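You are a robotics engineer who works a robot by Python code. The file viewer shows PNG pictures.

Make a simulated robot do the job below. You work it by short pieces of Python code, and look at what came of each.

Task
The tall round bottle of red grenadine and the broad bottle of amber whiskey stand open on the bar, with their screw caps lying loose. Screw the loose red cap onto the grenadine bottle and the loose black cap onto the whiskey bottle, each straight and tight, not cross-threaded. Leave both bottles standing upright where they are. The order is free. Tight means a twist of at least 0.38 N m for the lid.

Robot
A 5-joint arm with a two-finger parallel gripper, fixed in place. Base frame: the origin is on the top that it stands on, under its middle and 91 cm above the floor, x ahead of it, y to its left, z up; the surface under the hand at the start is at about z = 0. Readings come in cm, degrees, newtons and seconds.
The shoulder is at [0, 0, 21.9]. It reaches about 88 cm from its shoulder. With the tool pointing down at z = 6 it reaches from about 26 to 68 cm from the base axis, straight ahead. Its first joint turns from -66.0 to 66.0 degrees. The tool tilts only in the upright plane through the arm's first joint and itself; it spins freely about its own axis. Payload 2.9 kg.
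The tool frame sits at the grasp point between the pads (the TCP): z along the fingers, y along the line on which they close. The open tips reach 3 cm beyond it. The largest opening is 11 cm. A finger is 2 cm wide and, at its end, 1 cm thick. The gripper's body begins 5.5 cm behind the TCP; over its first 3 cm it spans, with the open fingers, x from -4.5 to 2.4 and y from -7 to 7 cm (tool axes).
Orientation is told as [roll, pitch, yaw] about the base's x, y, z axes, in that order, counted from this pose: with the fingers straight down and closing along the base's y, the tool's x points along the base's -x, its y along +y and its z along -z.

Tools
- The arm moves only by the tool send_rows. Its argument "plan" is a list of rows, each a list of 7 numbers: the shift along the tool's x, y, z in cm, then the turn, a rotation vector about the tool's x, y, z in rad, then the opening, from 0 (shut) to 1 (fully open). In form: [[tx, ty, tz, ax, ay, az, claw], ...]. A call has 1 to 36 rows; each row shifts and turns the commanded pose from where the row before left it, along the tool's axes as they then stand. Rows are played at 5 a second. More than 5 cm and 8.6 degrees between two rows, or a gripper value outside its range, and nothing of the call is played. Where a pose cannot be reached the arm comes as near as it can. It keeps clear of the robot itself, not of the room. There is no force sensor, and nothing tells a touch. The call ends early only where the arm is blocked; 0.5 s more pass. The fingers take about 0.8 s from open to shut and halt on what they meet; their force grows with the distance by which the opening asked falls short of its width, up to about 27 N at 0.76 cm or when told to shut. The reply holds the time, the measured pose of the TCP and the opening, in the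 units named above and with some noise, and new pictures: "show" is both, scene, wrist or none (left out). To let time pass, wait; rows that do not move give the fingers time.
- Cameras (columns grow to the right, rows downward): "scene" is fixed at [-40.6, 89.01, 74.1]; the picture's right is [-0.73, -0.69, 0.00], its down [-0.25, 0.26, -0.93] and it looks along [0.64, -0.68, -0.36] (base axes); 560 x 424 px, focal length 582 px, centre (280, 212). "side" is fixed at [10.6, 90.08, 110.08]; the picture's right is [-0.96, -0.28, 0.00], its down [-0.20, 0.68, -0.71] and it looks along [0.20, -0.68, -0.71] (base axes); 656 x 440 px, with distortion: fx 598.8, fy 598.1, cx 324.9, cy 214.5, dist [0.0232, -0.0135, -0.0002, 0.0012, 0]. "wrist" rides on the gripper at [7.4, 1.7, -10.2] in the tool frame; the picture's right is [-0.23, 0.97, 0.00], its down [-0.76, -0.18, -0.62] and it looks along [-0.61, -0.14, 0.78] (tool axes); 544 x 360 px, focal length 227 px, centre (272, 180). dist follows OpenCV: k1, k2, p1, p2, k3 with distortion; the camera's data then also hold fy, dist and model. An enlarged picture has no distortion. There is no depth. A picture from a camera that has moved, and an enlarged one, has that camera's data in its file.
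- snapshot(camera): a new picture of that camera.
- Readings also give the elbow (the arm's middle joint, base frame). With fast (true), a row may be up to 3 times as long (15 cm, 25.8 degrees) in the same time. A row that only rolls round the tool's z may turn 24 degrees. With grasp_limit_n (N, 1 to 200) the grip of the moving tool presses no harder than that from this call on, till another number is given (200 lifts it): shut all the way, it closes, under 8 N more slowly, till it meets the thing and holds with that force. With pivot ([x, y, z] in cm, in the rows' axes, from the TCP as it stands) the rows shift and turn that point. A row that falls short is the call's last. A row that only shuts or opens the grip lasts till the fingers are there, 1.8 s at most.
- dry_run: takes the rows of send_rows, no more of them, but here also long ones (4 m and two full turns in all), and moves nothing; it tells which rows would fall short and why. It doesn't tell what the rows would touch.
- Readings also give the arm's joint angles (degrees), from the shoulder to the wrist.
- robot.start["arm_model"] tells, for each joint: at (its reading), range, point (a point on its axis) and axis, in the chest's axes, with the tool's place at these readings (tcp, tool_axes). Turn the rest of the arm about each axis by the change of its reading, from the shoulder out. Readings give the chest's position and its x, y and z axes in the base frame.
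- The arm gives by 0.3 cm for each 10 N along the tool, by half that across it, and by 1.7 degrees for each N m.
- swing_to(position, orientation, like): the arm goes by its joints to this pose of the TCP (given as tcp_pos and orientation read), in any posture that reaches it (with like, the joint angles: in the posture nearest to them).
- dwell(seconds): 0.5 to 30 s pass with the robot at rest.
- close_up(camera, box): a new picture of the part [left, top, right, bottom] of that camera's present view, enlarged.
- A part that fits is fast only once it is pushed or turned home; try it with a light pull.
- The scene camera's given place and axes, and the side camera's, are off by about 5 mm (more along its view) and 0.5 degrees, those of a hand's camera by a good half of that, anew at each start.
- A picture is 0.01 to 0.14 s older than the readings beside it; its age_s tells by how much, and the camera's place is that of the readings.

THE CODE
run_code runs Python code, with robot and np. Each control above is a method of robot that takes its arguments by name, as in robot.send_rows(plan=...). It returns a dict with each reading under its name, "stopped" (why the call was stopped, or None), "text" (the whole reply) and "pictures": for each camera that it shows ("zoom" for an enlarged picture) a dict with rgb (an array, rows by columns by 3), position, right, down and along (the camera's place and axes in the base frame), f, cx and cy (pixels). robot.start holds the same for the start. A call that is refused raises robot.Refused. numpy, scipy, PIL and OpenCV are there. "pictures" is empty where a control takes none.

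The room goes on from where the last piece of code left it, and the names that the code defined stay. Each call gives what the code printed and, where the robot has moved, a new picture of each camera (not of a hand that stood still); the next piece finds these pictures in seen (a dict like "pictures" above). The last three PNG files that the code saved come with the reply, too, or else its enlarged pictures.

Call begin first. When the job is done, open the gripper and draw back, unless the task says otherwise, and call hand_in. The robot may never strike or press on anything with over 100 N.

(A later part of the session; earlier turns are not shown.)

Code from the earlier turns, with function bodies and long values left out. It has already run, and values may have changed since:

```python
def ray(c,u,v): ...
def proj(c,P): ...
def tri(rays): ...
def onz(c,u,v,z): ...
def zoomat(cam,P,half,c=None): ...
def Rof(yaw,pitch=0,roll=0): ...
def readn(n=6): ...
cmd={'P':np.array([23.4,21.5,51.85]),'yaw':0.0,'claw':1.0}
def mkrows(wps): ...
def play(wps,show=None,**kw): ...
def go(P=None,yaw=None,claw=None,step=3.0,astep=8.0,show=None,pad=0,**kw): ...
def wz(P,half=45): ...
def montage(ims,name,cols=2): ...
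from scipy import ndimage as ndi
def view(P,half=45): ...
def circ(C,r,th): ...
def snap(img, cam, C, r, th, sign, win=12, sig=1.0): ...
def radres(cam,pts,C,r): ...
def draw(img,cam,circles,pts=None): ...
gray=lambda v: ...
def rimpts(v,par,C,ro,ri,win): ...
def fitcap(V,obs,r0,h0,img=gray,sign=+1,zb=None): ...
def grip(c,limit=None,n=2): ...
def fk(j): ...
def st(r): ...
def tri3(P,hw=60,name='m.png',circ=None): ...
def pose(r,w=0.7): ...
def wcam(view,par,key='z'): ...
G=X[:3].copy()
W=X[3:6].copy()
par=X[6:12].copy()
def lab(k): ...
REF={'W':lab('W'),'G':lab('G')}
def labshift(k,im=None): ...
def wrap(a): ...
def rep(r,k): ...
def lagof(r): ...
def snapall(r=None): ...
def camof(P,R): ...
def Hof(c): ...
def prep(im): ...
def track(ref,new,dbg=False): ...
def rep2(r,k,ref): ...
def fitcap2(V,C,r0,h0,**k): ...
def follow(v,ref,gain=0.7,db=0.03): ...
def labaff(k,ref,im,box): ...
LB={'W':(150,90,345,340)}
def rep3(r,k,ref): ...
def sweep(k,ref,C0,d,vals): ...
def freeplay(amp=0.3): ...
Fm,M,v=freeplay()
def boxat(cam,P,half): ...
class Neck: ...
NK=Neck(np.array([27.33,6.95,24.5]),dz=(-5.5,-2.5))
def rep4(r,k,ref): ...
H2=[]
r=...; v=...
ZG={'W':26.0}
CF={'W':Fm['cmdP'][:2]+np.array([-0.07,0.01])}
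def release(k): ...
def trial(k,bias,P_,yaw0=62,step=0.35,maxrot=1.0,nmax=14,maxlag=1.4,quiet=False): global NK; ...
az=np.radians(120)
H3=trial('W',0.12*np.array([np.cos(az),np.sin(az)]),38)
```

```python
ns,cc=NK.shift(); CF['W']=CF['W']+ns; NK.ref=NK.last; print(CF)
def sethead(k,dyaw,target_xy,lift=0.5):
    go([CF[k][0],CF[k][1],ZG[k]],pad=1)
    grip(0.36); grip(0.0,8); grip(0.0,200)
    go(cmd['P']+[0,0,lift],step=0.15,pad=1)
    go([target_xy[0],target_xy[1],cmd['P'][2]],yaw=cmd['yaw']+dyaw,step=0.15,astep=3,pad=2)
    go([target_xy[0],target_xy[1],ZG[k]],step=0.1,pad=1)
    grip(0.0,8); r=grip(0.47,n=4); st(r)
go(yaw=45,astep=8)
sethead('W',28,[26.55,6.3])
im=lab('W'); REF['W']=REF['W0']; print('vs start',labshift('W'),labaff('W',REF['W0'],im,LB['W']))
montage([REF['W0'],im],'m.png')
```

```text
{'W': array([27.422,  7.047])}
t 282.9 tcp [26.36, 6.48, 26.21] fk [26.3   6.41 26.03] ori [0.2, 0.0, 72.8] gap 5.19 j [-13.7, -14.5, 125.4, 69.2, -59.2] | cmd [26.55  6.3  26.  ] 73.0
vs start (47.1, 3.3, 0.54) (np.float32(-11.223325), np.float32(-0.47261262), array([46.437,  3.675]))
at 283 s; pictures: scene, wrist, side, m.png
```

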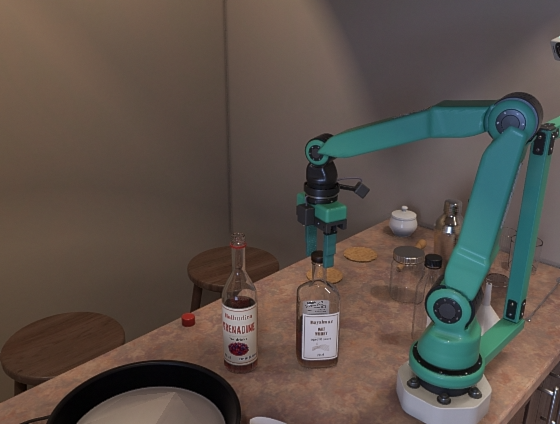

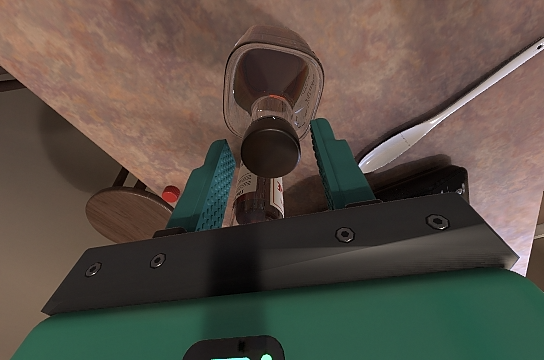

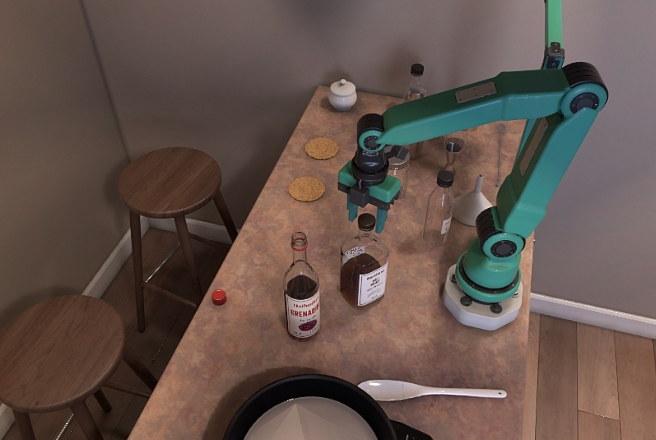

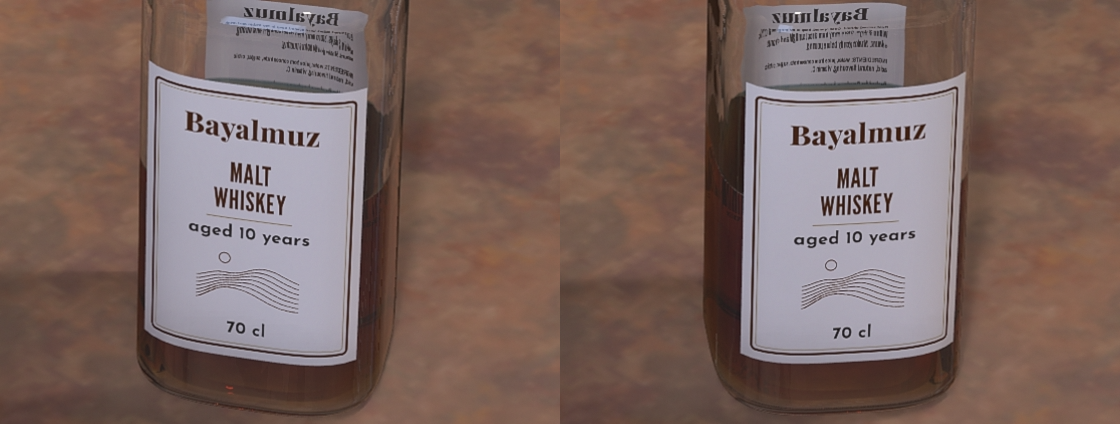

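```python
def centred_grip(k,P_,yaw0,neckP,dz=(-5.5,-2.5)):
    global NK
    go(yaw=yaw0+3,astep=8,pad=1); go(yaw=yaw0+1,astep=1); r=go(yaw=yaw0,astep=1)
    NK=Neck(np.array(neckP),dz=dz); ref=snapall(r); REF[k]=lab(k); print('free lag read',lagof(r))
    grip(0.36); grip(0.0,8); r=grip(0.0,200); v=rep4(r,k,ref)
    for it in range(3):
        if np.linalg.norm(v['neck'])<0.02: break
        r=go(cmd['P']-np.r_[v['neck']*1.2,0],pad=1); v=rep4(r,k,ref)
    n=int(np.ceil(P_/15))
    for i in range(n):
        r=go(cmd['P']+[0,0,-0.03*P_/n],step=0.15,pad=1); v=rep4(r,k,ref)
    return ref,v
ref,v=centred_grip('W',45,68,[26.35,6.4,24.5])
H4=[v]
for i in range(24):
    r=go(yaw=cmd['yaw']-0.7,astep=1,pad=0); v=rep4(r,'W',ref); H4.append(v)
    if v['t']['lag']>1.4 or v['t']['dP'][2]<-0.5 or np.linalg.norm(v['t']['tilt'])>1.6: break
montage([v['lab']],'m.png',cols=1)
```

```text
free lag read (0.09999999999999432, 0.09999999999999432)
t 288.1 yaw 68.0 c [0. 0. 0.] LAG 0.04 (0.1) act 0.04 dP [-0.08  0.04 -0.03] tilt [-0.01  0.07] neck [ 0.02 -0.02] gap 3.47 brot -0.04 d [-0.1 -0.3]
t 288.6 yaw 68.0 c [-0.02  0.02  0.  ] LAG 0.05 (0.1) act 0.05 dP [-0.07  0.08 -0.04] tilt [-0.04  0.12] neck [0.03 0.  ] gap 3.47 brot -0.08 d [-0.4 -0.3]
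t 289.1 yaw 68.0 c [-0.06  0.02  0.  ] LAG 0.04 (0.1) act 0.04 dP [-0.07  0.09 -0.04] tilt [-0.05  0.12] neck [0.03 0.02] gap 3.47 brot -0.13 d [-0.7 -0.2]
t 289.8 yaw 68.0 c [-0.1 -0.   0. ] LAG -0.01 (0.1) act -0.01 dP [-0.12  0.06 -0.02] tilt [ 0.04 -0.12] neck [-0.01  0.01] gap 3.47 brot -0.14 d [-0.3  0.1]
t 290.8 yaw 68.0 c [-0.1  -0.   -0.45] LAG 0.04 (0.1) act 0.04 dP [-0.11  0.06 -0.03] tilt [ 0.02 -0.11] neck [0.01 0.01] gap 3.47 brot -0.16 d [-0.4  0. ]
t 291.6 yaw 68.0 c [-0.1 -0.  -0.9] LAG 0.05 (0.1) act 0.05 dP [-0.1   0.05 -0.03] tilt [ 0.04 -0.16] neck [ 0. -0.] gap 3.47 brot -0.15 d [-0.3 -0. ]
t 292.6 yaw 68.0 c [-0.1  -0.   -1.35] LAG 0.07 (0.1) act 0.07 dP [-0.11  0.06 -0.04] tilt [-0.01  0.01] neck [0. 0.] gap 3.47 brot -0.17 d [-0.4 -0. ]
t 293.2 yaw 67.3 c [-0.1  -0.   -1.35] LAG 0.31 (0.2) act -0.39 dP [-0.11  0.05 -0.05] tilt [ 0.05 -0.15] neck [0.   0.01] gap 3.47 brot -0.17 d [-0.5  0.1]
t 293.6 yaw 66.6 c [-0.1  -0.   -1.35] LAG 0.63 (0.6) act -0.77 dP [-0.11  0.05 -0.05] tilt [ 0.08 -0.32] neck [0. 0.] gap 3.47 brot -0.19 d [-0.5 -0. ]
t 294.2 yaw 65.9 c [-0.1  -0.   -1.35] LAG 0.77 (0.8) act -1.33 dP [-0.1   0.07 -0.05] tilt [ 0.12 -0.45] neck [0.02 0.02] gap 3.47 brot -0.26 d [-0.9  0.1]
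t 294.7 yaw 65.2 c [-0.1  -0.   -1.35] LAG 0.36 (0.3) act -2.44 dP [-0.09  0.13 -0.04] tilt [ 0.07 -0.31] neck [0.02 0.06] gap 3.47 brot -1.03 d [-3.1  0.3]
t 295.2 yaw 64.5 c [-0.1  -0.   -1.35] LAG 0.45 (0.5) act -3.05 dP [-0.12  0.11 -0.05] tilt [ 0.14 -0.5 ] neck [0.   0.07] gap 3.47 brot -1.66 d [-4.9  0.5]
t 295.6 yaw 63.8 c [-0.1  -0.   -1.35] LAG 0.66 (0.7) act -3.54 dP [-0.08  0.15 -0.05] tilt [ 0.08 -0.33] neck [0.04 0.1 ] gap 3.47 brot -2.29 d [-7.   0.3]
t 296.3 yaw 63.1 c [-0.1  -0.   -1.35] LAG 0.30 (0.4) act -4.60 dP [-0.05  0.17 -0.04] tilt [ 0.08 -0.32] neck [0.07 0.12] gap 3.47 brot -3.37 d [-10.4  -0.2]
t 296.8 yaw 62.4 c [-0.1  -0.   -1.35] LAG 0.48 (0.5) act -5.12 dP [-0.07  0.2  -0.05] tilt [ 0.12 -0.45] neck [0.06 0.15] gap 3.47 brot -3.80 d [-11.8   0.1]
t 297.2 yaw 61.7 c [-0.1  -0.   -1.35] LAG 0.71 (0.7) act -5.59 dP [-0.02  0.2  -0.04] tilt [ 0.06 -0.28] neck [0.1  0.14] gap 3.47 brot -4.37 d [-13.6  -0.7]
t 297.7 yaw 61.0 c [-0.1  -0.   -1.35] LAG 0.64 (0.7) act -6.36 dP [-0.02  0.23 -0.05] tilt [ 0.08 -0.4 ] neck [0.12 0.17] gap 3.47 brot -5.17 d [-16.   -0.8]
t 298.4 yaw 60.3 c [-0.1  -0.   -1.35] LAG 0.17 (0.2) act -7.53 dP [ 0.06  0.18 -0.05] tilt [ 0.13 -0.53] neck [0.2  0.14] gap 3.44 brot -6.52 d [-20.1  -2.7]
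t 298.9 yaw 59.6 c [-0.1  -0.   -1.35] LAG 0.24 (0.3) act -8.16 dP [ 0.08  0.19 -0.06] tilt [ 0.12 -0.5 ] neck [0.23 0.15] gap 3.46 brot -7.12 d [-22.   -3.2]
t 299.3 yaw 58.9 c [-0.1  -0.   -1.35] LAG 0.51 (0.5) act -8.59 dP [ 0.1   0.17 -0.05] tilt [ 0.14 -0.59] neck [0.26 0.13] gap 3.46 brot -7.47 d [-23.   -3.7]
t 299.9 yaw 58.2 c [-0.1  -0.   -1.35] LAG 0.49 (0.5) act -9.31 dP [ 0.12  0.17 -0.05] tilt [ 0.15 -0.65] neck [0.28 0.13] gap 3.46 brot -8.23 d [-25.2  -4.4]
t 300.3 yaw 57.5 c [-0.1  -0.   -1.35] LAG 0.76 (0.8) act -9.74 dP [ 0.13  0.17 -0.05] tilt [ 0.18 -0.67] neck [0.3  0.13] gap 3.46 brot -8.62 d [-26.   -4.7]
t 300.8 yaw 56.8 c [-0.1  -0.   -1.35] LAG 0.59 (0.6) act -10.61 dP [ 0.15  0.18 -0.06] tilt [ 0.14 -0.66] neck [0.3  0.13] gap 3.46 brot -8.67 d [-26.2  -4.7]
t 301.4 yaw 56.1 c [-0.1  -0.   -1.35] LAG 0.62 (0.7) act -11.28 dP [ 0.14  0.19 -0.06] tilt [ 0.15 -0.73] neck [0.31 0.13] gap 3.46 brot -8.76 d [-26.3  -4.8]
t 302.1 yaw 55.4 c [-0.1  -0.   -1.35] LAG 0.66 (0.7) act -11.94 dP [ 0.14  0.18 -0.06] tilt [ 0.17 -0.79] neck [0.31 0.12] gap 3.46 brot -8.83 d [-26.4  -4.9]
t 302.8 yaw 54.7 c [-0.1  -0.   -1.35] LAG 0.76 (0.9) act -12.54 dP [ 0.14  0.19 -0.06] tilt [ 0.15 -0.78] neck [0.31 0.12] gap 3.46 brot -8.92 d [-26.6  -5. ]
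t 303.4 yaw 54.0 c [-0.1  -0.   -1.35] LAG 0.41 (0.4) act -13.59 dP [ 0.1   0.14 -0.06] tilt [ 0.21 -0.9 ] neck [0.29 0.1 ] gap 3.46 brot -9.52 d [-27.   -5.5]
t 303.9 yaw 53.3 c [-0.1  -0.   -1.35] LAG 0.59 (0.7) act -14.11 dP [ 0.1   0.13 -0.06] tilt [ 0.19 -0.89] neck [0.28 0.08] gap 3.46 brot -10.01 d [-27.3  -5.8]
t 304.5 yaw 52.6 c [-0.1  -0.   -1.35] LAG 0.72 (0.6) act -14.68 dP [ 0.09  0.12 -0.06] tilt [ 0.2  -0.94] neck [0.28 0.07] gap 3.46 brot -10.34 d [-27.6  -6. ]
t 305.2 yaw 51.9 c [-0.1  -0.   -1.35] LAG 0.48 (0.5) act -15.62 dP [ 0.12  0.11 -0.06] tilt [ 0.17 -0.78] neck [0.28 0.06] gap 3.46 brot -10.42 d [-27.7  -6.1]
t 305.6 yaw 51.2 c [-0.1  -0.   -1.35] LAG 0.93 (0.8) act -15.87 dP [ 0.1   0.1  -0.06] tilt [ 0.19 -0.88] neck [0.28 0.06] gap 3.46 brot -10.45 d [-27.7  -6.2]
at 306 s; pictures: scene, wrist, side, m.png
```

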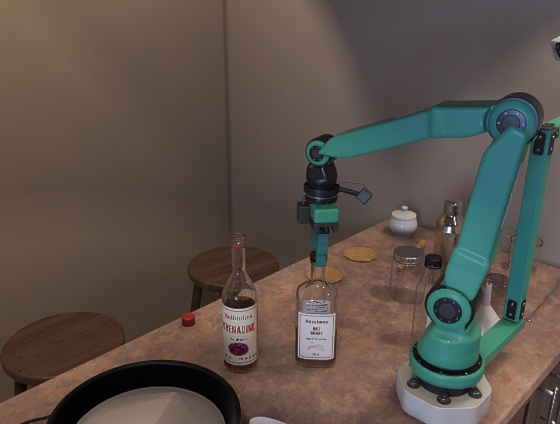

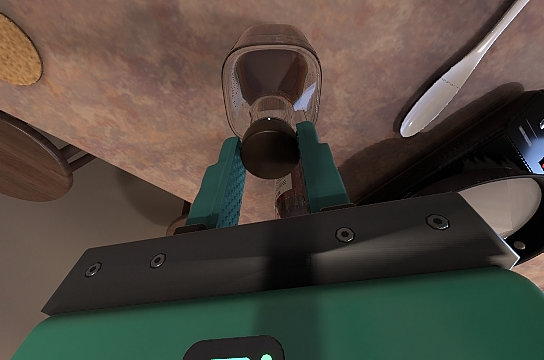

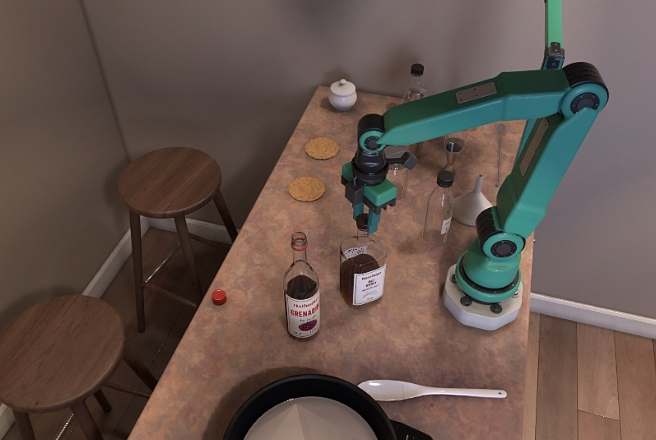

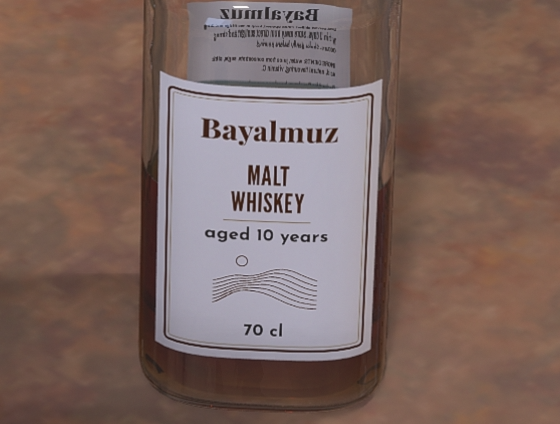

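```python
def rep5(r,k,ref,prev):
    # chain the tracker from a recent key frame
    v=snapall(r); t=track(ref,v); im=lab(k); sh,ti,d=labaff(k,REF[k],im,LB[k])
    act=cmd['yaw']+t['lag']-ref['yaw']
    print(f"yaw {cmd['yaw']:.1f} LAG {t['lag']:.2f} ({lagof(r)[0]:.1f}) act {act:.2f} brot {-sh/0.5:.2f} REL {act+sh/0.5:.2f} dP {np.round(t['dP'],2)} tilt {np.round(t['tilt'],2)} n {t['n']} gap {r['finger_gap']} d {np.round(d,1)}")
    v.update(t=t,sh=sh,act=act,lab=im,d=d)
    return v
for i in range(24):
    r=go(yaw=cmd['yaw']-0.7,astep=1,pad=0); v=rep5(r,'W',ref,v); H4.append(v)
    if lagof(r)[0]>1.35 or v['t']['dP'][2]<-0.5 or np.linalg.norm(v['t']['tilt'])>1.7: break
montage([v['lab']],'m.png',cols=1)
```

```text
yaw 50.5 LAG 0.82 (0.8) act -16.68 brot -10.48 REL -6.19 dP [ 0.1   0.11 -0.06] tilt [ 0.18 -0.88] n 432 gap 3.47 d [-27.8  -6.2]
yaw 49.8 LAG 0.67 (0.7) act -17.53 brot -10.53 REL -7.00 dP [ 0.09  0.12 -0.06] tilt [ 0.18 -0.91] n 426 gap 3.46 d [-27.9  -6.1]
yaw 49.1 LAG 0.46 (0.5) act -18.44 brot -10.66 REL -7.78 dP [ 0.1   0.11 -0.05] tilt [ 0.21 -0.92] n 406 gap 3.46 d [-28.1  -6.2]
yaw 48.4 LAG 0.75 (0.8) act -18.85 brot -10.71 REL -8.14 dP [ 0.1   0.12 -0.06] tilt [ 0.17 -0.96] n 396 gap 3.46 d [-28.1  -6.2]
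yaw 47.7 LAG 0.75 (0.8) act -19.55 brot -10.77 REL -8.78 dP [ 0.09  0.09 -0.06] tilt [ 0.19 -0.9 ] n 394 gap 3.46 d [-28.1  -6.3]
yaw 47.0 LAG 0.50 (0.5) act -20.50 brot -10.81 REL -9.69 dP [ 0.1   0.1  -0.06] tilt [ 0.17 -0.88] n 386 gap 3.46 d [-28.2  -6.4]
yaw 46.3 LAG 0.80 (0.8) act -20.90 brot -10.86 REL -10.04 dP [ 0.08  0.1  -0.06] tilt [ 0.18 -0.92] n 377 gap 3.46 d [-28.3  -6.3]
yaw 45.6 LAG 0.70 (0.7) act -21.70 brot -10.94 REL -10.76 dP [ 0.1   0.1  -0.06] tilt [ 0.15 -0.8 ] n 372 gap 3.46 d [-28.4  -6.4]
yaw 44.9 LAG 0.46 (0.6) act -22.64 brot -10.99 REL -11.66 dP [ 0.09  0.13 -0.06] tilt [ 0.13 -0.83] n 366 gap 3.46 d [-28.5  -6.4]
yaw 44.2 LAG 0.85 (0.9) act -22.95 brot -11.08 REL -11.88 dP [ 0.08  0.09 -0.06] tilt [ 0.18 -0.87] n 353 gap 3.46 d [-28.5  -6.5]
yaw 43.5 LAG 0.75 (0.7) act -23.75 brot -11.07 REL -12.68 dP [ 0.08  0.09 -0.07] tilt [ 0.16 -0.86] n 356 gap 3.46 d [-28.6  -6.5]
yaw 42.8 LAG 0.72 (0.7) act -24.48 brot -11.75 REL -12.73 dP [ 0.08  0.13 -0.06] tilt [ 0.13 -0.86] n 343 gap 3.46 d [-29.9  -6.4]
yaw 42.1 LAG 0.82 (0.8) act -25.08 brot -12.19 REL -12.90 dP [ 0.08  0.12 -0.06] tilt [ 0.15 -0.86] n 340 gap 3.46 d [-31.1  -6.6]
yaw 41.4 LAG 0.70 (1.0) act -25.90 brot -12.92 REL -12.98 dP [ 0.07  0.16 -0.06] tilt [ 0.12 -0.82] n 335 gap 3.46 d [-32.6  -6.6]
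yaw 40.7 LAG 0.78 (0.8) act -26.52 brot -13.43 REL -13.09 dP [ 0.08  0.18 -0.07] tilt [ 0.08 -0.81] n 318 gap 3.46 d [-33.9  -6.9]
yaw 40.0 LAG 0.84 (0.9) act -27.16 brot -13.76 REL -13.39 dP [ 0.07  0.14 -0.07] tilt [ 0.15 -0.9 ] n 288 gap 3.46 d [-30.  -7.]
yaw 39.3 LAG 0.85 (0.9) act -27.85 brot -14.45 REL -13.40 dP [ 0.07  0.13 -0.06] tilt [ 0.18 -0.89] n 306 gap 3.46 d [-31.5  -7.3]
yaw 38.6 LAG 0.90 (0.8) act -28.50 brot -15.19 REL -13.31 dP [ 0.07  0.09 -0.07] tilt [ 0.24 -0.99] n 256 gap 3.46 d [-32.7  -7.9]
yaw 37.9 LAG 0.85 (0.8) act -29.25 brot -16.12 REL -13.14 dP [ 0.09  0.08 -0.06] tilt [ 0.21 -0.94] n 267 gap 3.46 d [-33.6  -8.6]
yaw 37.2 LAG 1.02 (0.9) act -29.78 brot -16.47 REL -13.31 dP [ 0.08  0.07 -0.06] tilt [ 0.21 -0.91] n 245 gap 3.46 d [-34.5  -8.8]
yaw 36.5 LAG 1.09 (1.1) act -30.41 brot -17.21 REL -13.20 dP [ 0.09  0.08 -0.06] tilt [ 0.22 -0.92] n 215 gap 3.46 d [-35.9  -9. ]
yaw 35.8 LAG 1.39 (1.3) act -30.81 brot -17.84 REL -12.97 dP [ 0.07 -0.03 -0.06] tilt [ 0.44 -1.04] n 127 gap 3.46 d [-36.8  -9.5]
yaw 35.1 LAG 0.99 (1.0) act -31.91 brot -18.72 REL -13.19 dP [ 0.06  0.08 -0.06] tilt [ 0.24 -0.94] n 208 gap 3.46 d [-38.1  -9.6]
yaw 34.4 LAG 1.04 (1.0) act -32.56 brot -19.33 REL -13.23 dP [ 0.06  0.09 -0.06] tilt [ 0.21 -0.89] n 195 gap 3.46 d [-38.9  -9.7]
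at 317 s; pictures: scene, wrist, side, m.png
```

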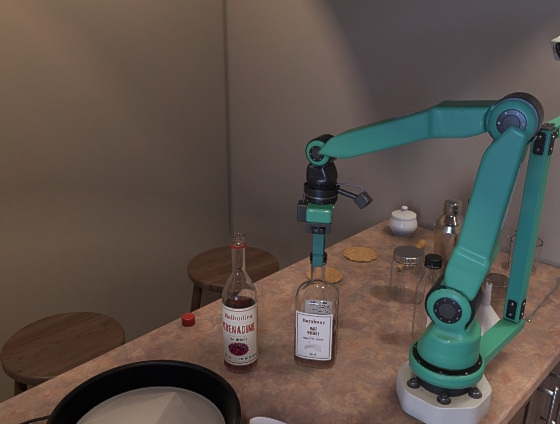

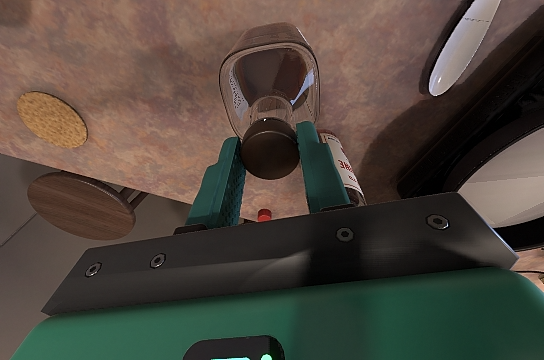

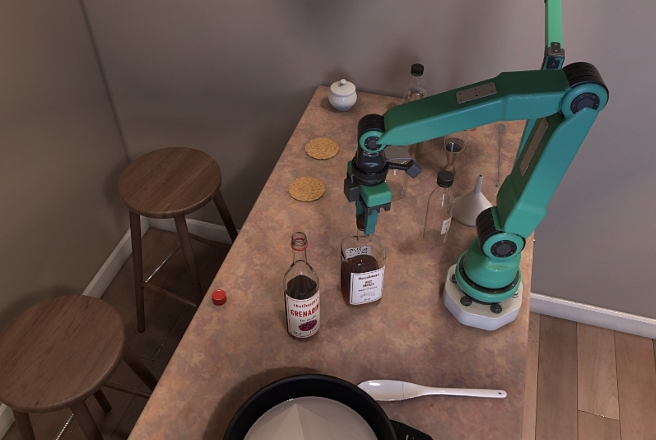

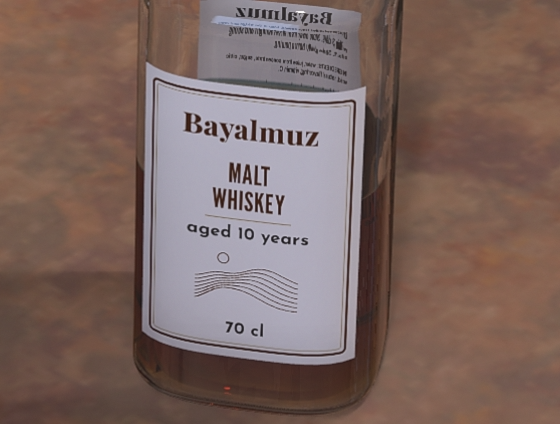

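```python
r=robot.dwell(seconds=0.5); ref2=snapall(r); REF['W']=lab('W'); print(lagof(r),track(ref,ref2))
r=go(cmd['P']+[0,0,-0.2],step=0.1,pad=1); v=rep5(r,'W',ref2,v)
H5=[]
for i in range(14):
    r=go(yaw=cmd['yaw']-0.7,astep=1,pad=0); v=rep5(r,'W',ref2,v); H5.append(v)
    if lagof(r)[0]>1.5 or v['t']['dP'][2]<-0.3 or np.linalg.norm(v['t']['tilt'])>0.8: break
print('mean read lag',np.mean([lagof2 for lagof2 in [wrap(h['r']['orientation'][2]-h['yaw']) for h in H5]]))
montage([v['lab']],'m.png',cols=1)
```

```text
(1.1000000000001364, 0.9000000000001478) {'dP': array([ 0.064,  0.118, -0.059]), 'tilt': array([ 0.172, -0.878]), 'lag': np.float64(0.912835209510865), 'n': 209, 'N': 278}
yaw 34.4 LAG -0.20 (0.8) act -0.20 brot -0.23 REL 0.03 dP [-0.01 -0.   -0.  ] tilt [ 0.04 -0.08] n 884 gap 3.46 d [-0.3  0.2]
yaw 33.7 LAG -0.14 (0.8) act -0.84 brot -0.62 REL -0.22 dP [-0.03  0.01 -0.01] tilt [ 0.05 -0.21] n 839 gap 3.46 d [-0.8  0.2]
yaw 33.0 LAG 0.21 (1.2) act -1.19 brot -0.75 REL -0.44 dP [-0.02  0.   -0.01] tilt [ 0.01 -0.06] n 828 gap 3.46 d [-1.  0.]
yaw 32.3 LAG 0.39 (1.3) act -1.71 brot -1.22 REL -0.48 dP [-0.02 -0.01 -0.01] tilt [ 0.04 -0.14] n 818 gap 3.46 d [-2.1 -0.2]
yaw 31.6 LAG 0.03 (1.0) act -2.77 brot -2.20 REL -0.57 dP [ 0.01 -0.02 -0.02] tilt [ 0.01 -0.01] n 823 gap 3.46 d [-4.3 -0.8]
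yaw 30.9 LAG 0.29 (1.2) act -3.21 brot -2.51 REL -0.70 dP [ 0.01 -0.01 -0.02] tilt [ 0.01 -0.11] n 807 gap 3.46 d [-5. -1.]
yaw 30.2 LAG 0.05 (1.0) act -4.15 brot -3.06 REL -1.09 dP [ 0.02 -0.02 -0.04] tilt [ 0.02 -0.14] n 782 gap 3.47 d [-6.4 -1.4]
yaw 29.5 LAG 0.11 (1.0) act -4.79 brot -3.55 REL -1.24 dP [ 0.03 -0.01 -0.05] tilt [-0.   -0.03] n 787 gap 3.46 d [-7.8 -1.5]
yaw 28.8 LAG 0.23 (1.2) act -5.37 brot -3.97 REL -1.40 dP [ 0.03 -0.02 -0.04] tilt [ 0.04 -0.15] n 729 gap 3.46 d [-9.  -1.7]
yaw 28.1 LAG -0.18 (0.7) act -6.48 brot -5.00 REL -1.48 dP [ 0.02  0.03 -0.06] tilt [-0.03  0.05] n 741 gap 3.46 d [-11.   -1.5]
yaw 27.4 LAG -0.42 (0.6) act -7.42 brot -5.82 REL -1.59 dP [-0.02  0.05 -0.05] tilt [-0.02  0.01] n 674 gap 3.46 d [-12.5  -1.1]
yaw 26.7 LAG 0.11 (1.0) act -7.59 brot -5.92 REL -1.67 dP [-0.02  0.05 -0.06] tilt [-0.02 -0.06] n 693 gap 3.46 d [-12.6  -1.2]
yaw 26.0 LAG 0.30 (1.3) act -8.10 brot -6.21 REL -1.89 dP [-0.01  0.04 -0.06] tilt [-0.03  0.02] n 690 gap 3.46 d [-13.4  -1.4]
yaw 25.3 LAG -0.09 (0.9) act -9.19 brot -7.12 REL -2.07 dP [ 0.01  0.04 -0.07] tilt [-0.01 -0.11] n 677 gap 3.46 d [-15.5  -2. ]
yaw 24.6 LAG 0.02 (1.0) act -9.78 brot -7.65 REL -2.13 dP [ 0.03  0.05 -0.07] tilt [-0.05  0.07] n 651 gap 3.46 d [-17.   -2.2]
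mean read lag 1.0142857142858557
at 326 s; pictures: scene, wrist, side, m.png
```

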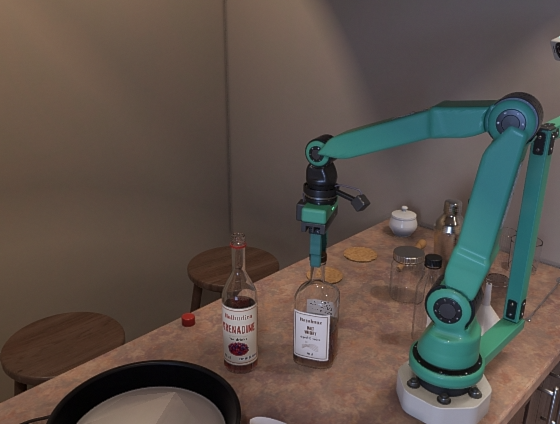

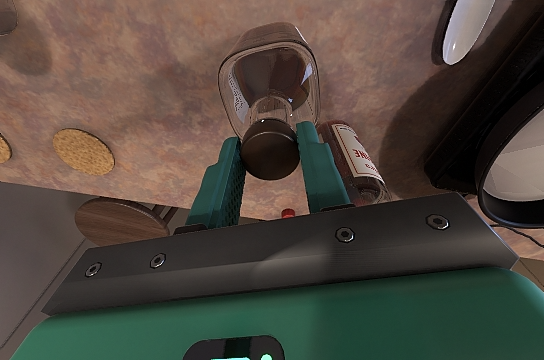

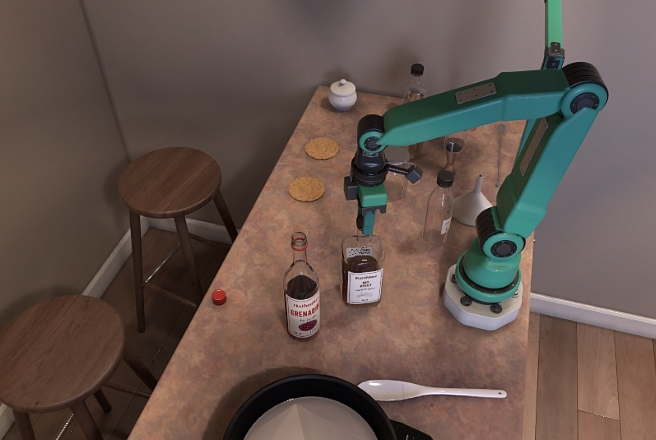

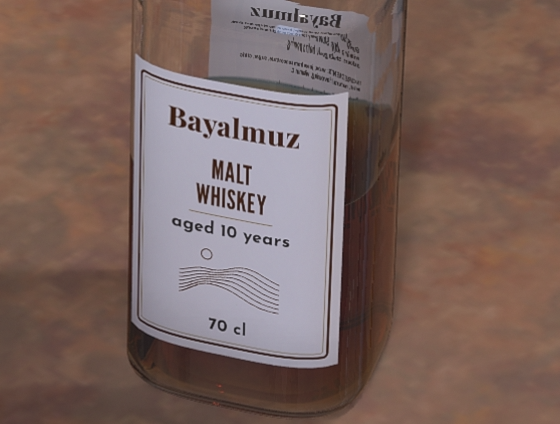

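```python
go(yaw=cmd['yaw']+0.8,pad=1); go([cmd['P'][0]+0.1,cmd['P'][1]+0.05,26.0],step=0.3,pad=1); grip(0.0,8); r=grip(0.5,n=4); st(r)
go(yaw=38,astep=6,pad=1); go(yaw=35,astep=1)
L=[]
for i in range(14):
    r=go(yaw=cmd['yaw']-0.7,astep=1); L.append(lagof(r))
print(np.round(np.array(L).T,1),np.mean(L,0))
r=go(cmd['P']+[0,0,4],step=1.5); r=go([27,3,35],yaw=0); 
a=zoomat('scene',W+[0,0,-1],47); b=zoomat('side',W+[0,0,-1],55)
im=lab('W'); print(labaff('W',REF['W0'],im,LB['W']))
montage([a['rgb'],b['rgb'],im,REF['W0']],'m.png')
```

```text
t 331.5 tcp [26.41, 6.48, 26.11] fk [26.43  6.44 26.11] ori [0.0, 0.2, 25.4] gap 5.51 j [-13.7, -14.3, 125.1, 69.3, -11.8] | cmd [26.55  6.35 26.  ] 25.4
[[ 0.3  0.   0.2 -0.1  0.1  0.   0.2 -0.1  0.3  0.1  0.2 -0.1  0.1  0. ]
 [ 0.1  0.   0.2 -0.1  0.1  0.   0.2 -0.1  0.2  0.   0.2 -0.1  0.1  0. ]] [0.086 0.057]
(np.float32(3.167432), np.float32(0.0015293114), array([-9.143,  1.181]))
at 344 s; pictures: scene, wrist, side, m.png
```

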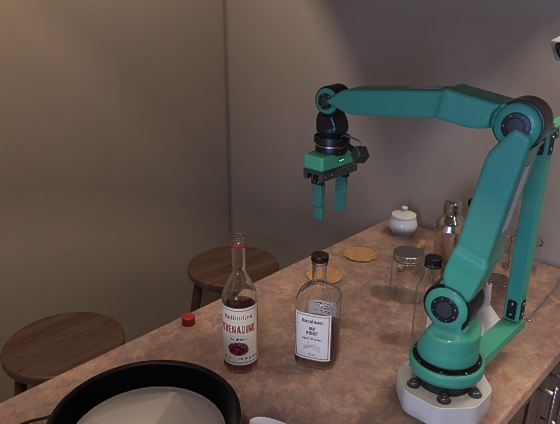

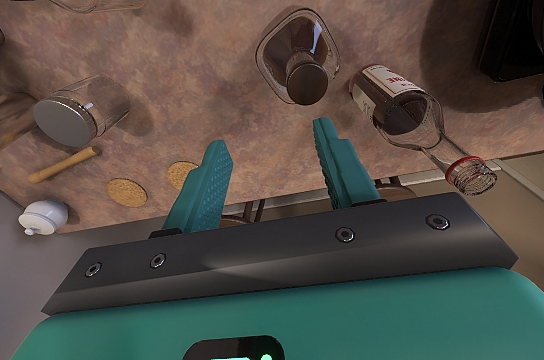

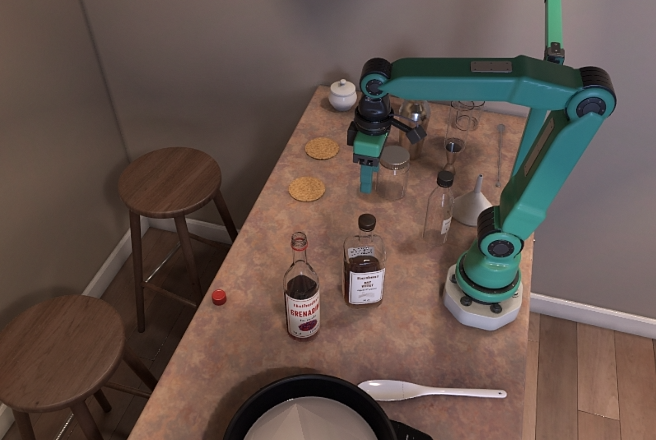

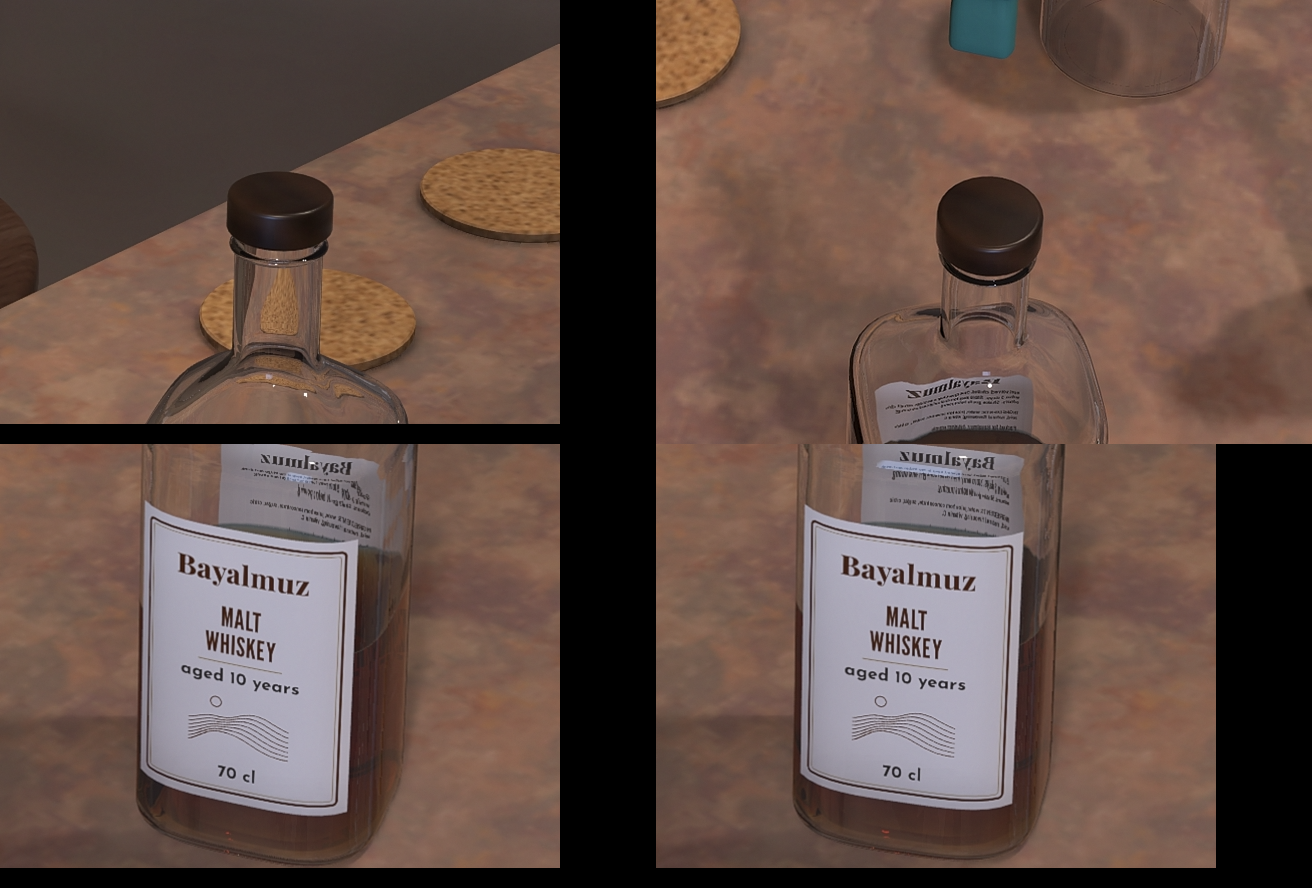

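```python
RC=np.array([56.7,17.2,2.3])
go([52,6,35],0); go([56.8,17.2,33],0); r=go([56.8,17.2,14],0,step=2.5,pad=1); st(r); print(r['elbow'])
a=robot.close_up(camera='scene',box=[140,130,420,342])['pictures']['zoom']; b=robot.close_up(camera='side',box=[170,100,470,301])['pictures']['zoom']
montage([a['rgb'],b['rgb']],'m.png')
```

```text
t 350.3 tcp [56.68, 17.29, 13.97] fk [56.68 17.32 13.97] ori [0.0, 0.1, -0.3] gap 5.51 j [-17.0, 46.0, 64.8, 69.3, 17.1] | cmd [56.8 17.2 14. ] 0.0
[25.17, 7.79, 43.72]
at 350 s; pictures: scene, wrist, side, m.png
```

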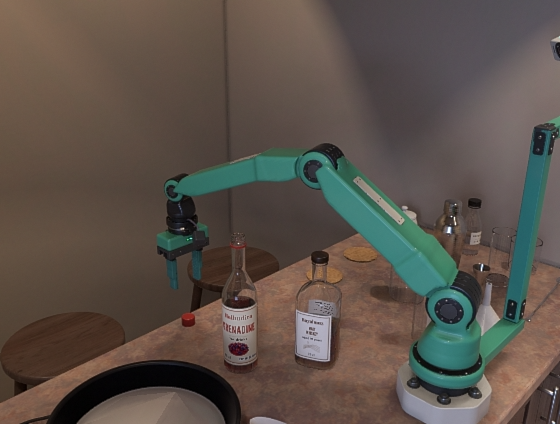

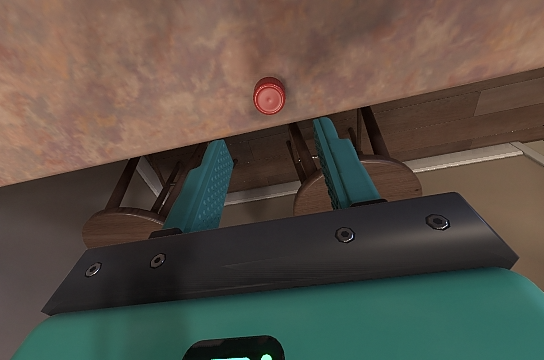

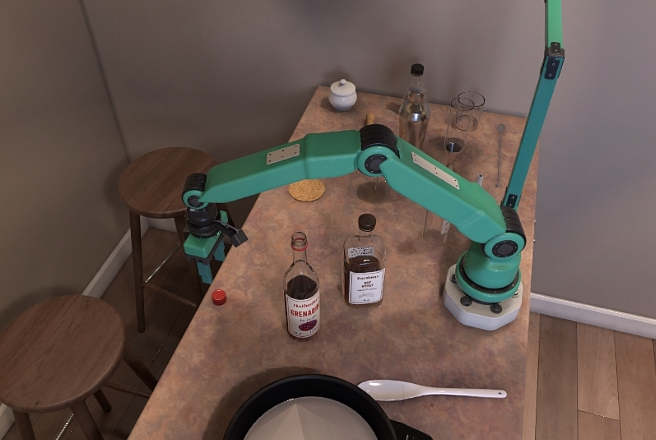

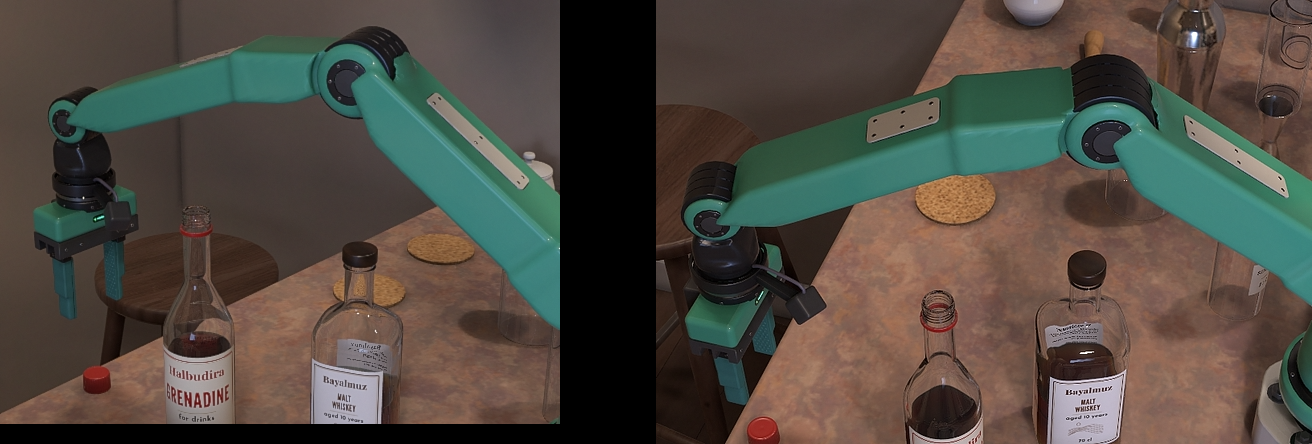

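```python
r=go([56.9,17.2,7.5],0,step=2,pad=1); st(r); print(r['elbow'])
VR=[]
for y in [0,90,-90]:
    go(yaw=y,astep=22,pad=1); VR.append(view(RC+[0,0,-0.3],50))
go(yaw=0,astep=22)
def redimg(v):
    im=v['z']['rgb'].astype(float); return 255*(im[...,1]+1)/(im[...,0]+im[...,1]+2)
def redc(v):
    m=ndi.binary_opening(ndi.gaussian_filter(redimg(v),1.5)<0.32*255,iterations=3); l,n=ndi.label(m); k=1+np.argmax(ndi.sum(m,l,range(1,n+1))); m=ndi.binary_fill_holes(l==k)
    ys,xs=np.nonzero(m); w=xs.max()-xs.min(); return ((xs.max()+xs.min())/2, ys.max()-0.46*w)
obsR=[redc(v) for v in VR]; print(obsR)
xr=fitcap(VR,obsR,1.6,2.2,img=redimg)
```

```text
t 351.6 tcp [56.77, 17.23, 7.36] fk [56.72 17.23  7.36] ori [0.0, 0.1, -0.3] gap 5.51 j [-16.9, 50.6, 68.1, 61.5, 17.1] | cmd [56.9 17.2  7.5] 0.0
[26.82, 8.22, 41.02]
t 352.6 tcp [56.77, 17.23, 7.37] fk [56.72 17.23  7.36] ori [0.0, 0.1, -0.3] gap 5.51 j [-16.9, 50.6, 68.1, 61.5, 17.1] | cmd [56.9 17.2  7.5] 0.0
t 354.8 tcp [56.75, 17.21, 7.36] fk [56.72 17.23  7.41] ori [0.1, 0.0, 90.1] gap 5.51 j [-16.9, 50.5, 68.2, 61.4, -73.1] | cmd [56.9 17.2  7.5] 90.0
t 357.6 tcp [56.74, 17.27, 7.5] fk [56.73 17.34  7.52] ori [-0.1, -0.1, -89.9] gap 5.51 j [-17.0, 50.5, 68.0, 61.6, 106.9] | cmd [56.9 17.2  7.5] -90.0
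[(np.float64(258.5), np.float64(176.57999999999998)), (np.float64(240.0), np.float64(152.28)), (np.float64(286.0), np.float64(159.12))]
tri [57.01  16.996  2.064] [0.037, 0.039, 0.005]
[57.005 16.99   2.27   1.525  0.065] 0.015132792324934474
[57.005 16.99   2.258  1.53   0.115] 0.015654546323213947
[57.005 16.99   2.257  1.531  0.123] 0.015557278814693376
at 359 s; pictures: scene, wrist, side, m.png
```

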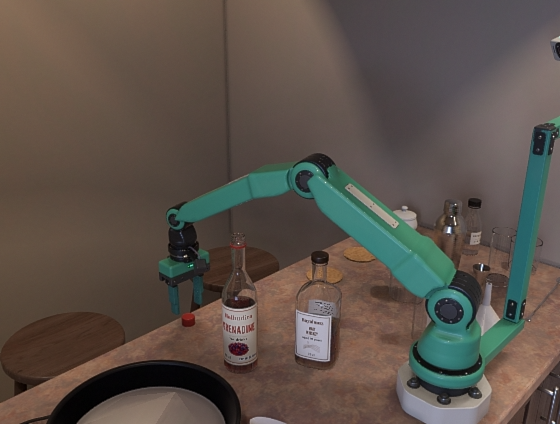

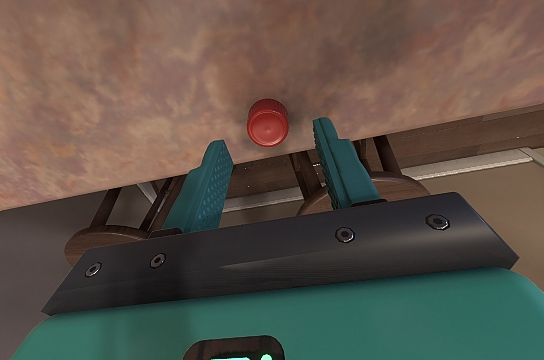

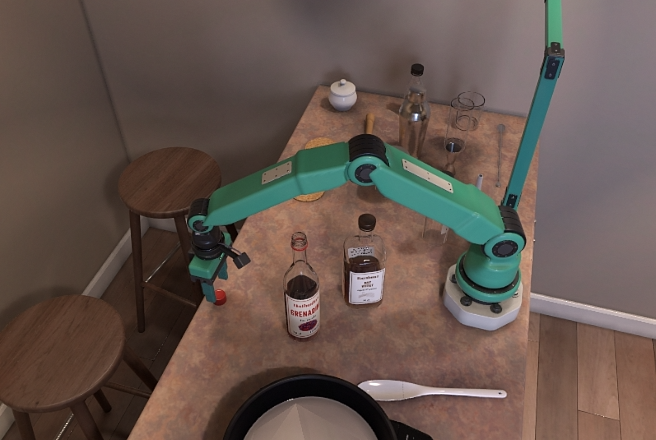

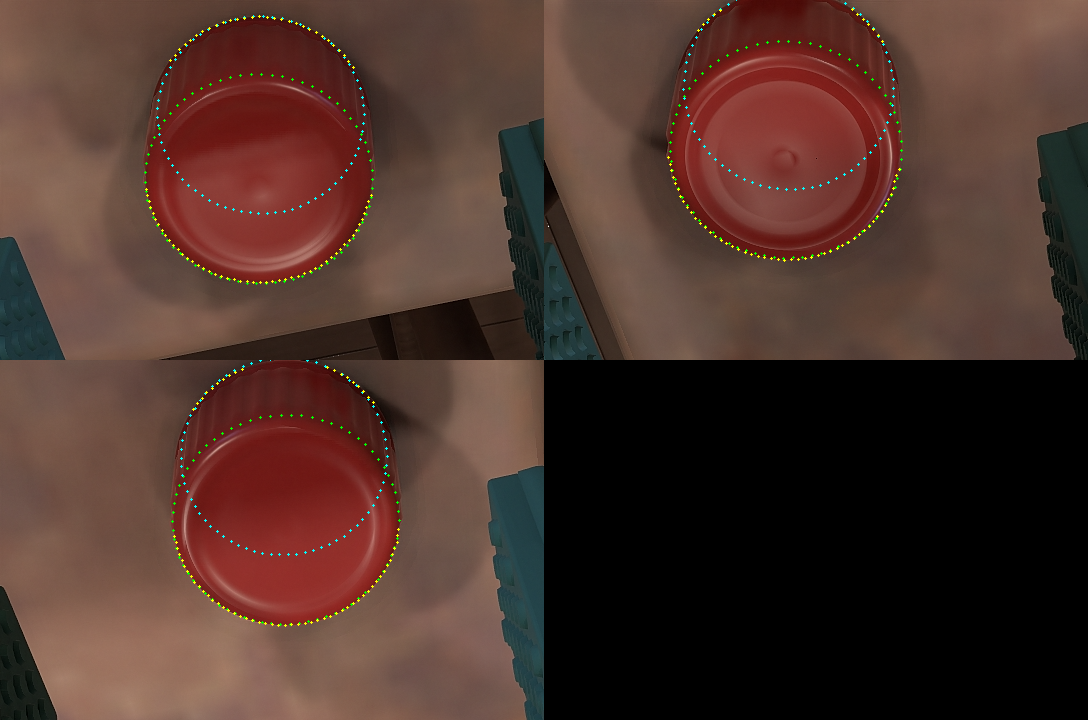

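```python
r=go([57.17,16.95,5.5],0,claw=0.47,step=1.5,pad=1); st(r)
r=go([57.17,16.95,3.35],0,step=1.0,pad=1); st(r)
r=go(yaw=90,astep=20,pad=1); st(r)
cp=[57.0,17.0,1.6]
u1=view(cp,70)
r=grip(0.33); r=grip(0.0,6); st(r)
u2=view(cp,70)
r=grip(0.42,6)
r=go(yaw=0,astep=20,pad=1); st(r)
u3=view(cp,70)
r=grip(0.33); r=grip(0.0,8); st(r); r=grip(0.0,200); st(r)
u4=view(cp,70)
montage([draw(v['z']['rgb'],wcam(v,par),[(np.array([*pose(v['r'])[:2],xr[2]]),1.53,(0,255,0))]) for v in [u1,u2,u3,u4]],'m.png')
```

```text
t 360.3 tcp [57.09, 16.99, 5.49] fk [57.04 17.    5.44] ori [0.0, 0.0, 0.0] gap 5.2 j [-16.6, 52.5, 68.0, 59.5, 16.7] | cmd [57.17 16.95  5.5 ] 0.0
t 361.4 tcp [57.14, 17.03, 3.26] fk [57.05 17.    3.31] ori [0.0, 0.0, 0.0] gap 5.2 j [-16.6, 54.4, 68.3, 57.3, 16.7] | cmd [57.17 16.95  3.35] 0.0
t 363.0 tcp [56.93, 16.98, 3.22] fk [56.96 17.09  3.3 ] ori [0.1, 0.0, 90.1] gap 5.2 j [-16.7, 54.3, 68.5, 57.2, -73.4] | cmd [57.17 16.95  3.35] 90.0
t 363.5 tcp [56.94, 16.96, 3.2] fk [56.96 17.09  3.3 ] ori [0.1, 0.0, 90.0] gap 5.2 j [-16.7, 54.3, 68.5, 57.2, -73.3] | cmd [57.17 16.95  3.35] 90.0
t 365.6 tcp [56.94, 16.97, 3.21] fk [56.96 17.09  3.3 ] ori [0.1, 0.0, 90.0] gap 3.16 j [-16.7, 54.3, 68.5, 57.2, -73.3] | cmd [57.17 16.95  3.35] 90.0
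t 366.1 tcp [56.94, 16.97, 3.21] fk [56.96 17.09  3.3 ] ori [0.1, 0.0, 90.0] gap 3.16 j [-16.7, 54.3, 68.5, 57.2, -73.3] | cmd [57.17 16.95  3.35] 90.0
t 368.6 tcp [57.03, 17.04, 3.38] fk [57.02 16.99  3.25] ori [0.0, 0.0, -0.1] gap 4.58 j [-16.6, 54.4, 68.4, 57.2, 16.7] | cmd [57.17 16.95  3.35] 0.0
t 369.1 tcp [57.03, 17.05, 3.38] fk [57.05 17.    3.36] ori [0.0, 0.0, 0.0] gap 4.58 j [-16.6, 54.3, 68.4, 57.2, 16.6] | cmd [57.17 16.95  3.35] 0.0
t 371.0 tcp [57.03, 17.05, 3.37] fk [57.02 16.99  3.25] ori [0.0, 0.0, 0.0] gap 3.23 j [-16.6, 54.4, 68.4, 57.2, 16.6] | cmd [57.17 16.95  3.35] 0.0
t 371.5 tcp [57.03, 17.05, 3.37] fk [57.05 17.    3.36] ori [0.0, 0.0, 0.0] gap 3.17 j [-16.6, 54.3, 68.4, 57.2, 16.6] | cmd [57.17 16.95  3.35] 0.0
t 372.0 tcp [57.03, 17.05, 3.37] fk [57.05 17.    3.36] ori [0.0, 0.0, 0.0] gap 3.17 j [-16.6, 54.3, 68.4, 57.2, 16.6] | cmd [57.17 16.95  3.35] 0.0
at 372 s; pictures: scene, wrist, side, m.png
```

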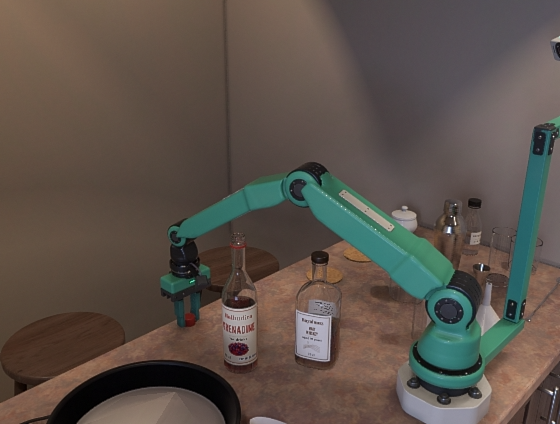

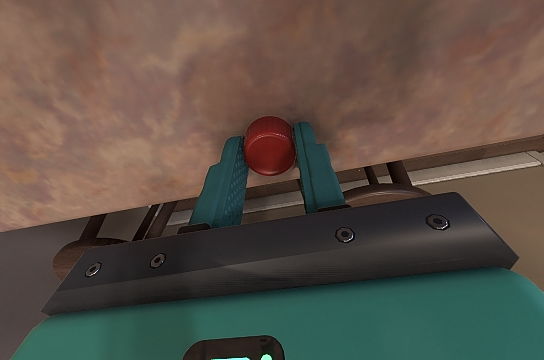

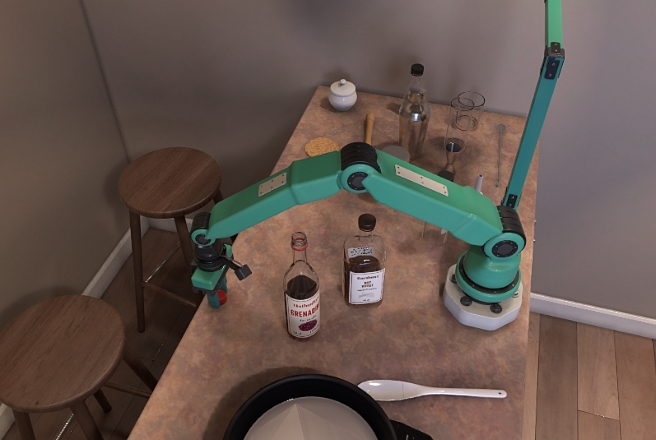

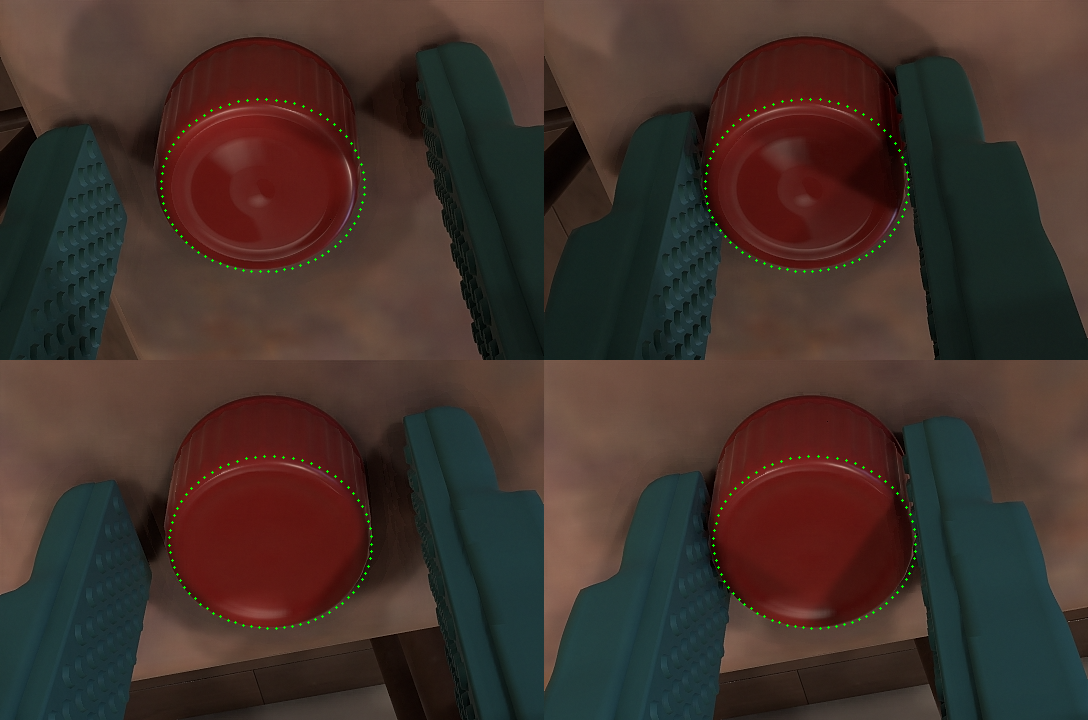

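```python
go(cmd['P']+[0,0,3],step=1.0); go([57,17,36.5]); go([36.42,19.32,36.5]); 
r=go([36.42,19.32,33.7],step=1.0); r=go(yaw=100,astep=20,pad=1)
g1=tri3(G+[0,0,0.3],circ=[(G,1.3,(0,255,0))],name='m1.png'); print(pose(g1['r']),G)
r=go(yaw=193,astep=20,pad=1)
g2=tri3(G+[0,0,0.3],circ=[(G,1.3,(0,255,0))],name='m2.png'); print(pose(g2['r']),G)
```

```text
t 381.5 tcp [36.04, 19.37, 32.6] fk [36.06 19.33 32.61] ori [0.0, 0.0, 100.0] gap 3.17 j [-28.2, 6.7, 92.6, 80.6, -71.9] | cmd [36.42 19.32 33.7 ] 100.0
[36.057 19.345 32.604] [36.252 19.354 30.075]
t 383.5 tcp [36.02, 19.35, 32.59] fk [36.04 19.33 32.62] ori [-0.2, 0.2, -167.3] gap 3.17 j [-28.2, 6.6, 92.7, 80.5, -164.7] | cmd [36.42 19.32 33.7 ] 193.0
[36.037 19.333 32.609] [36.252 19.354 30.075]
at 384 s; pictures: scene, wrist, side, m1.png, m2.png
```

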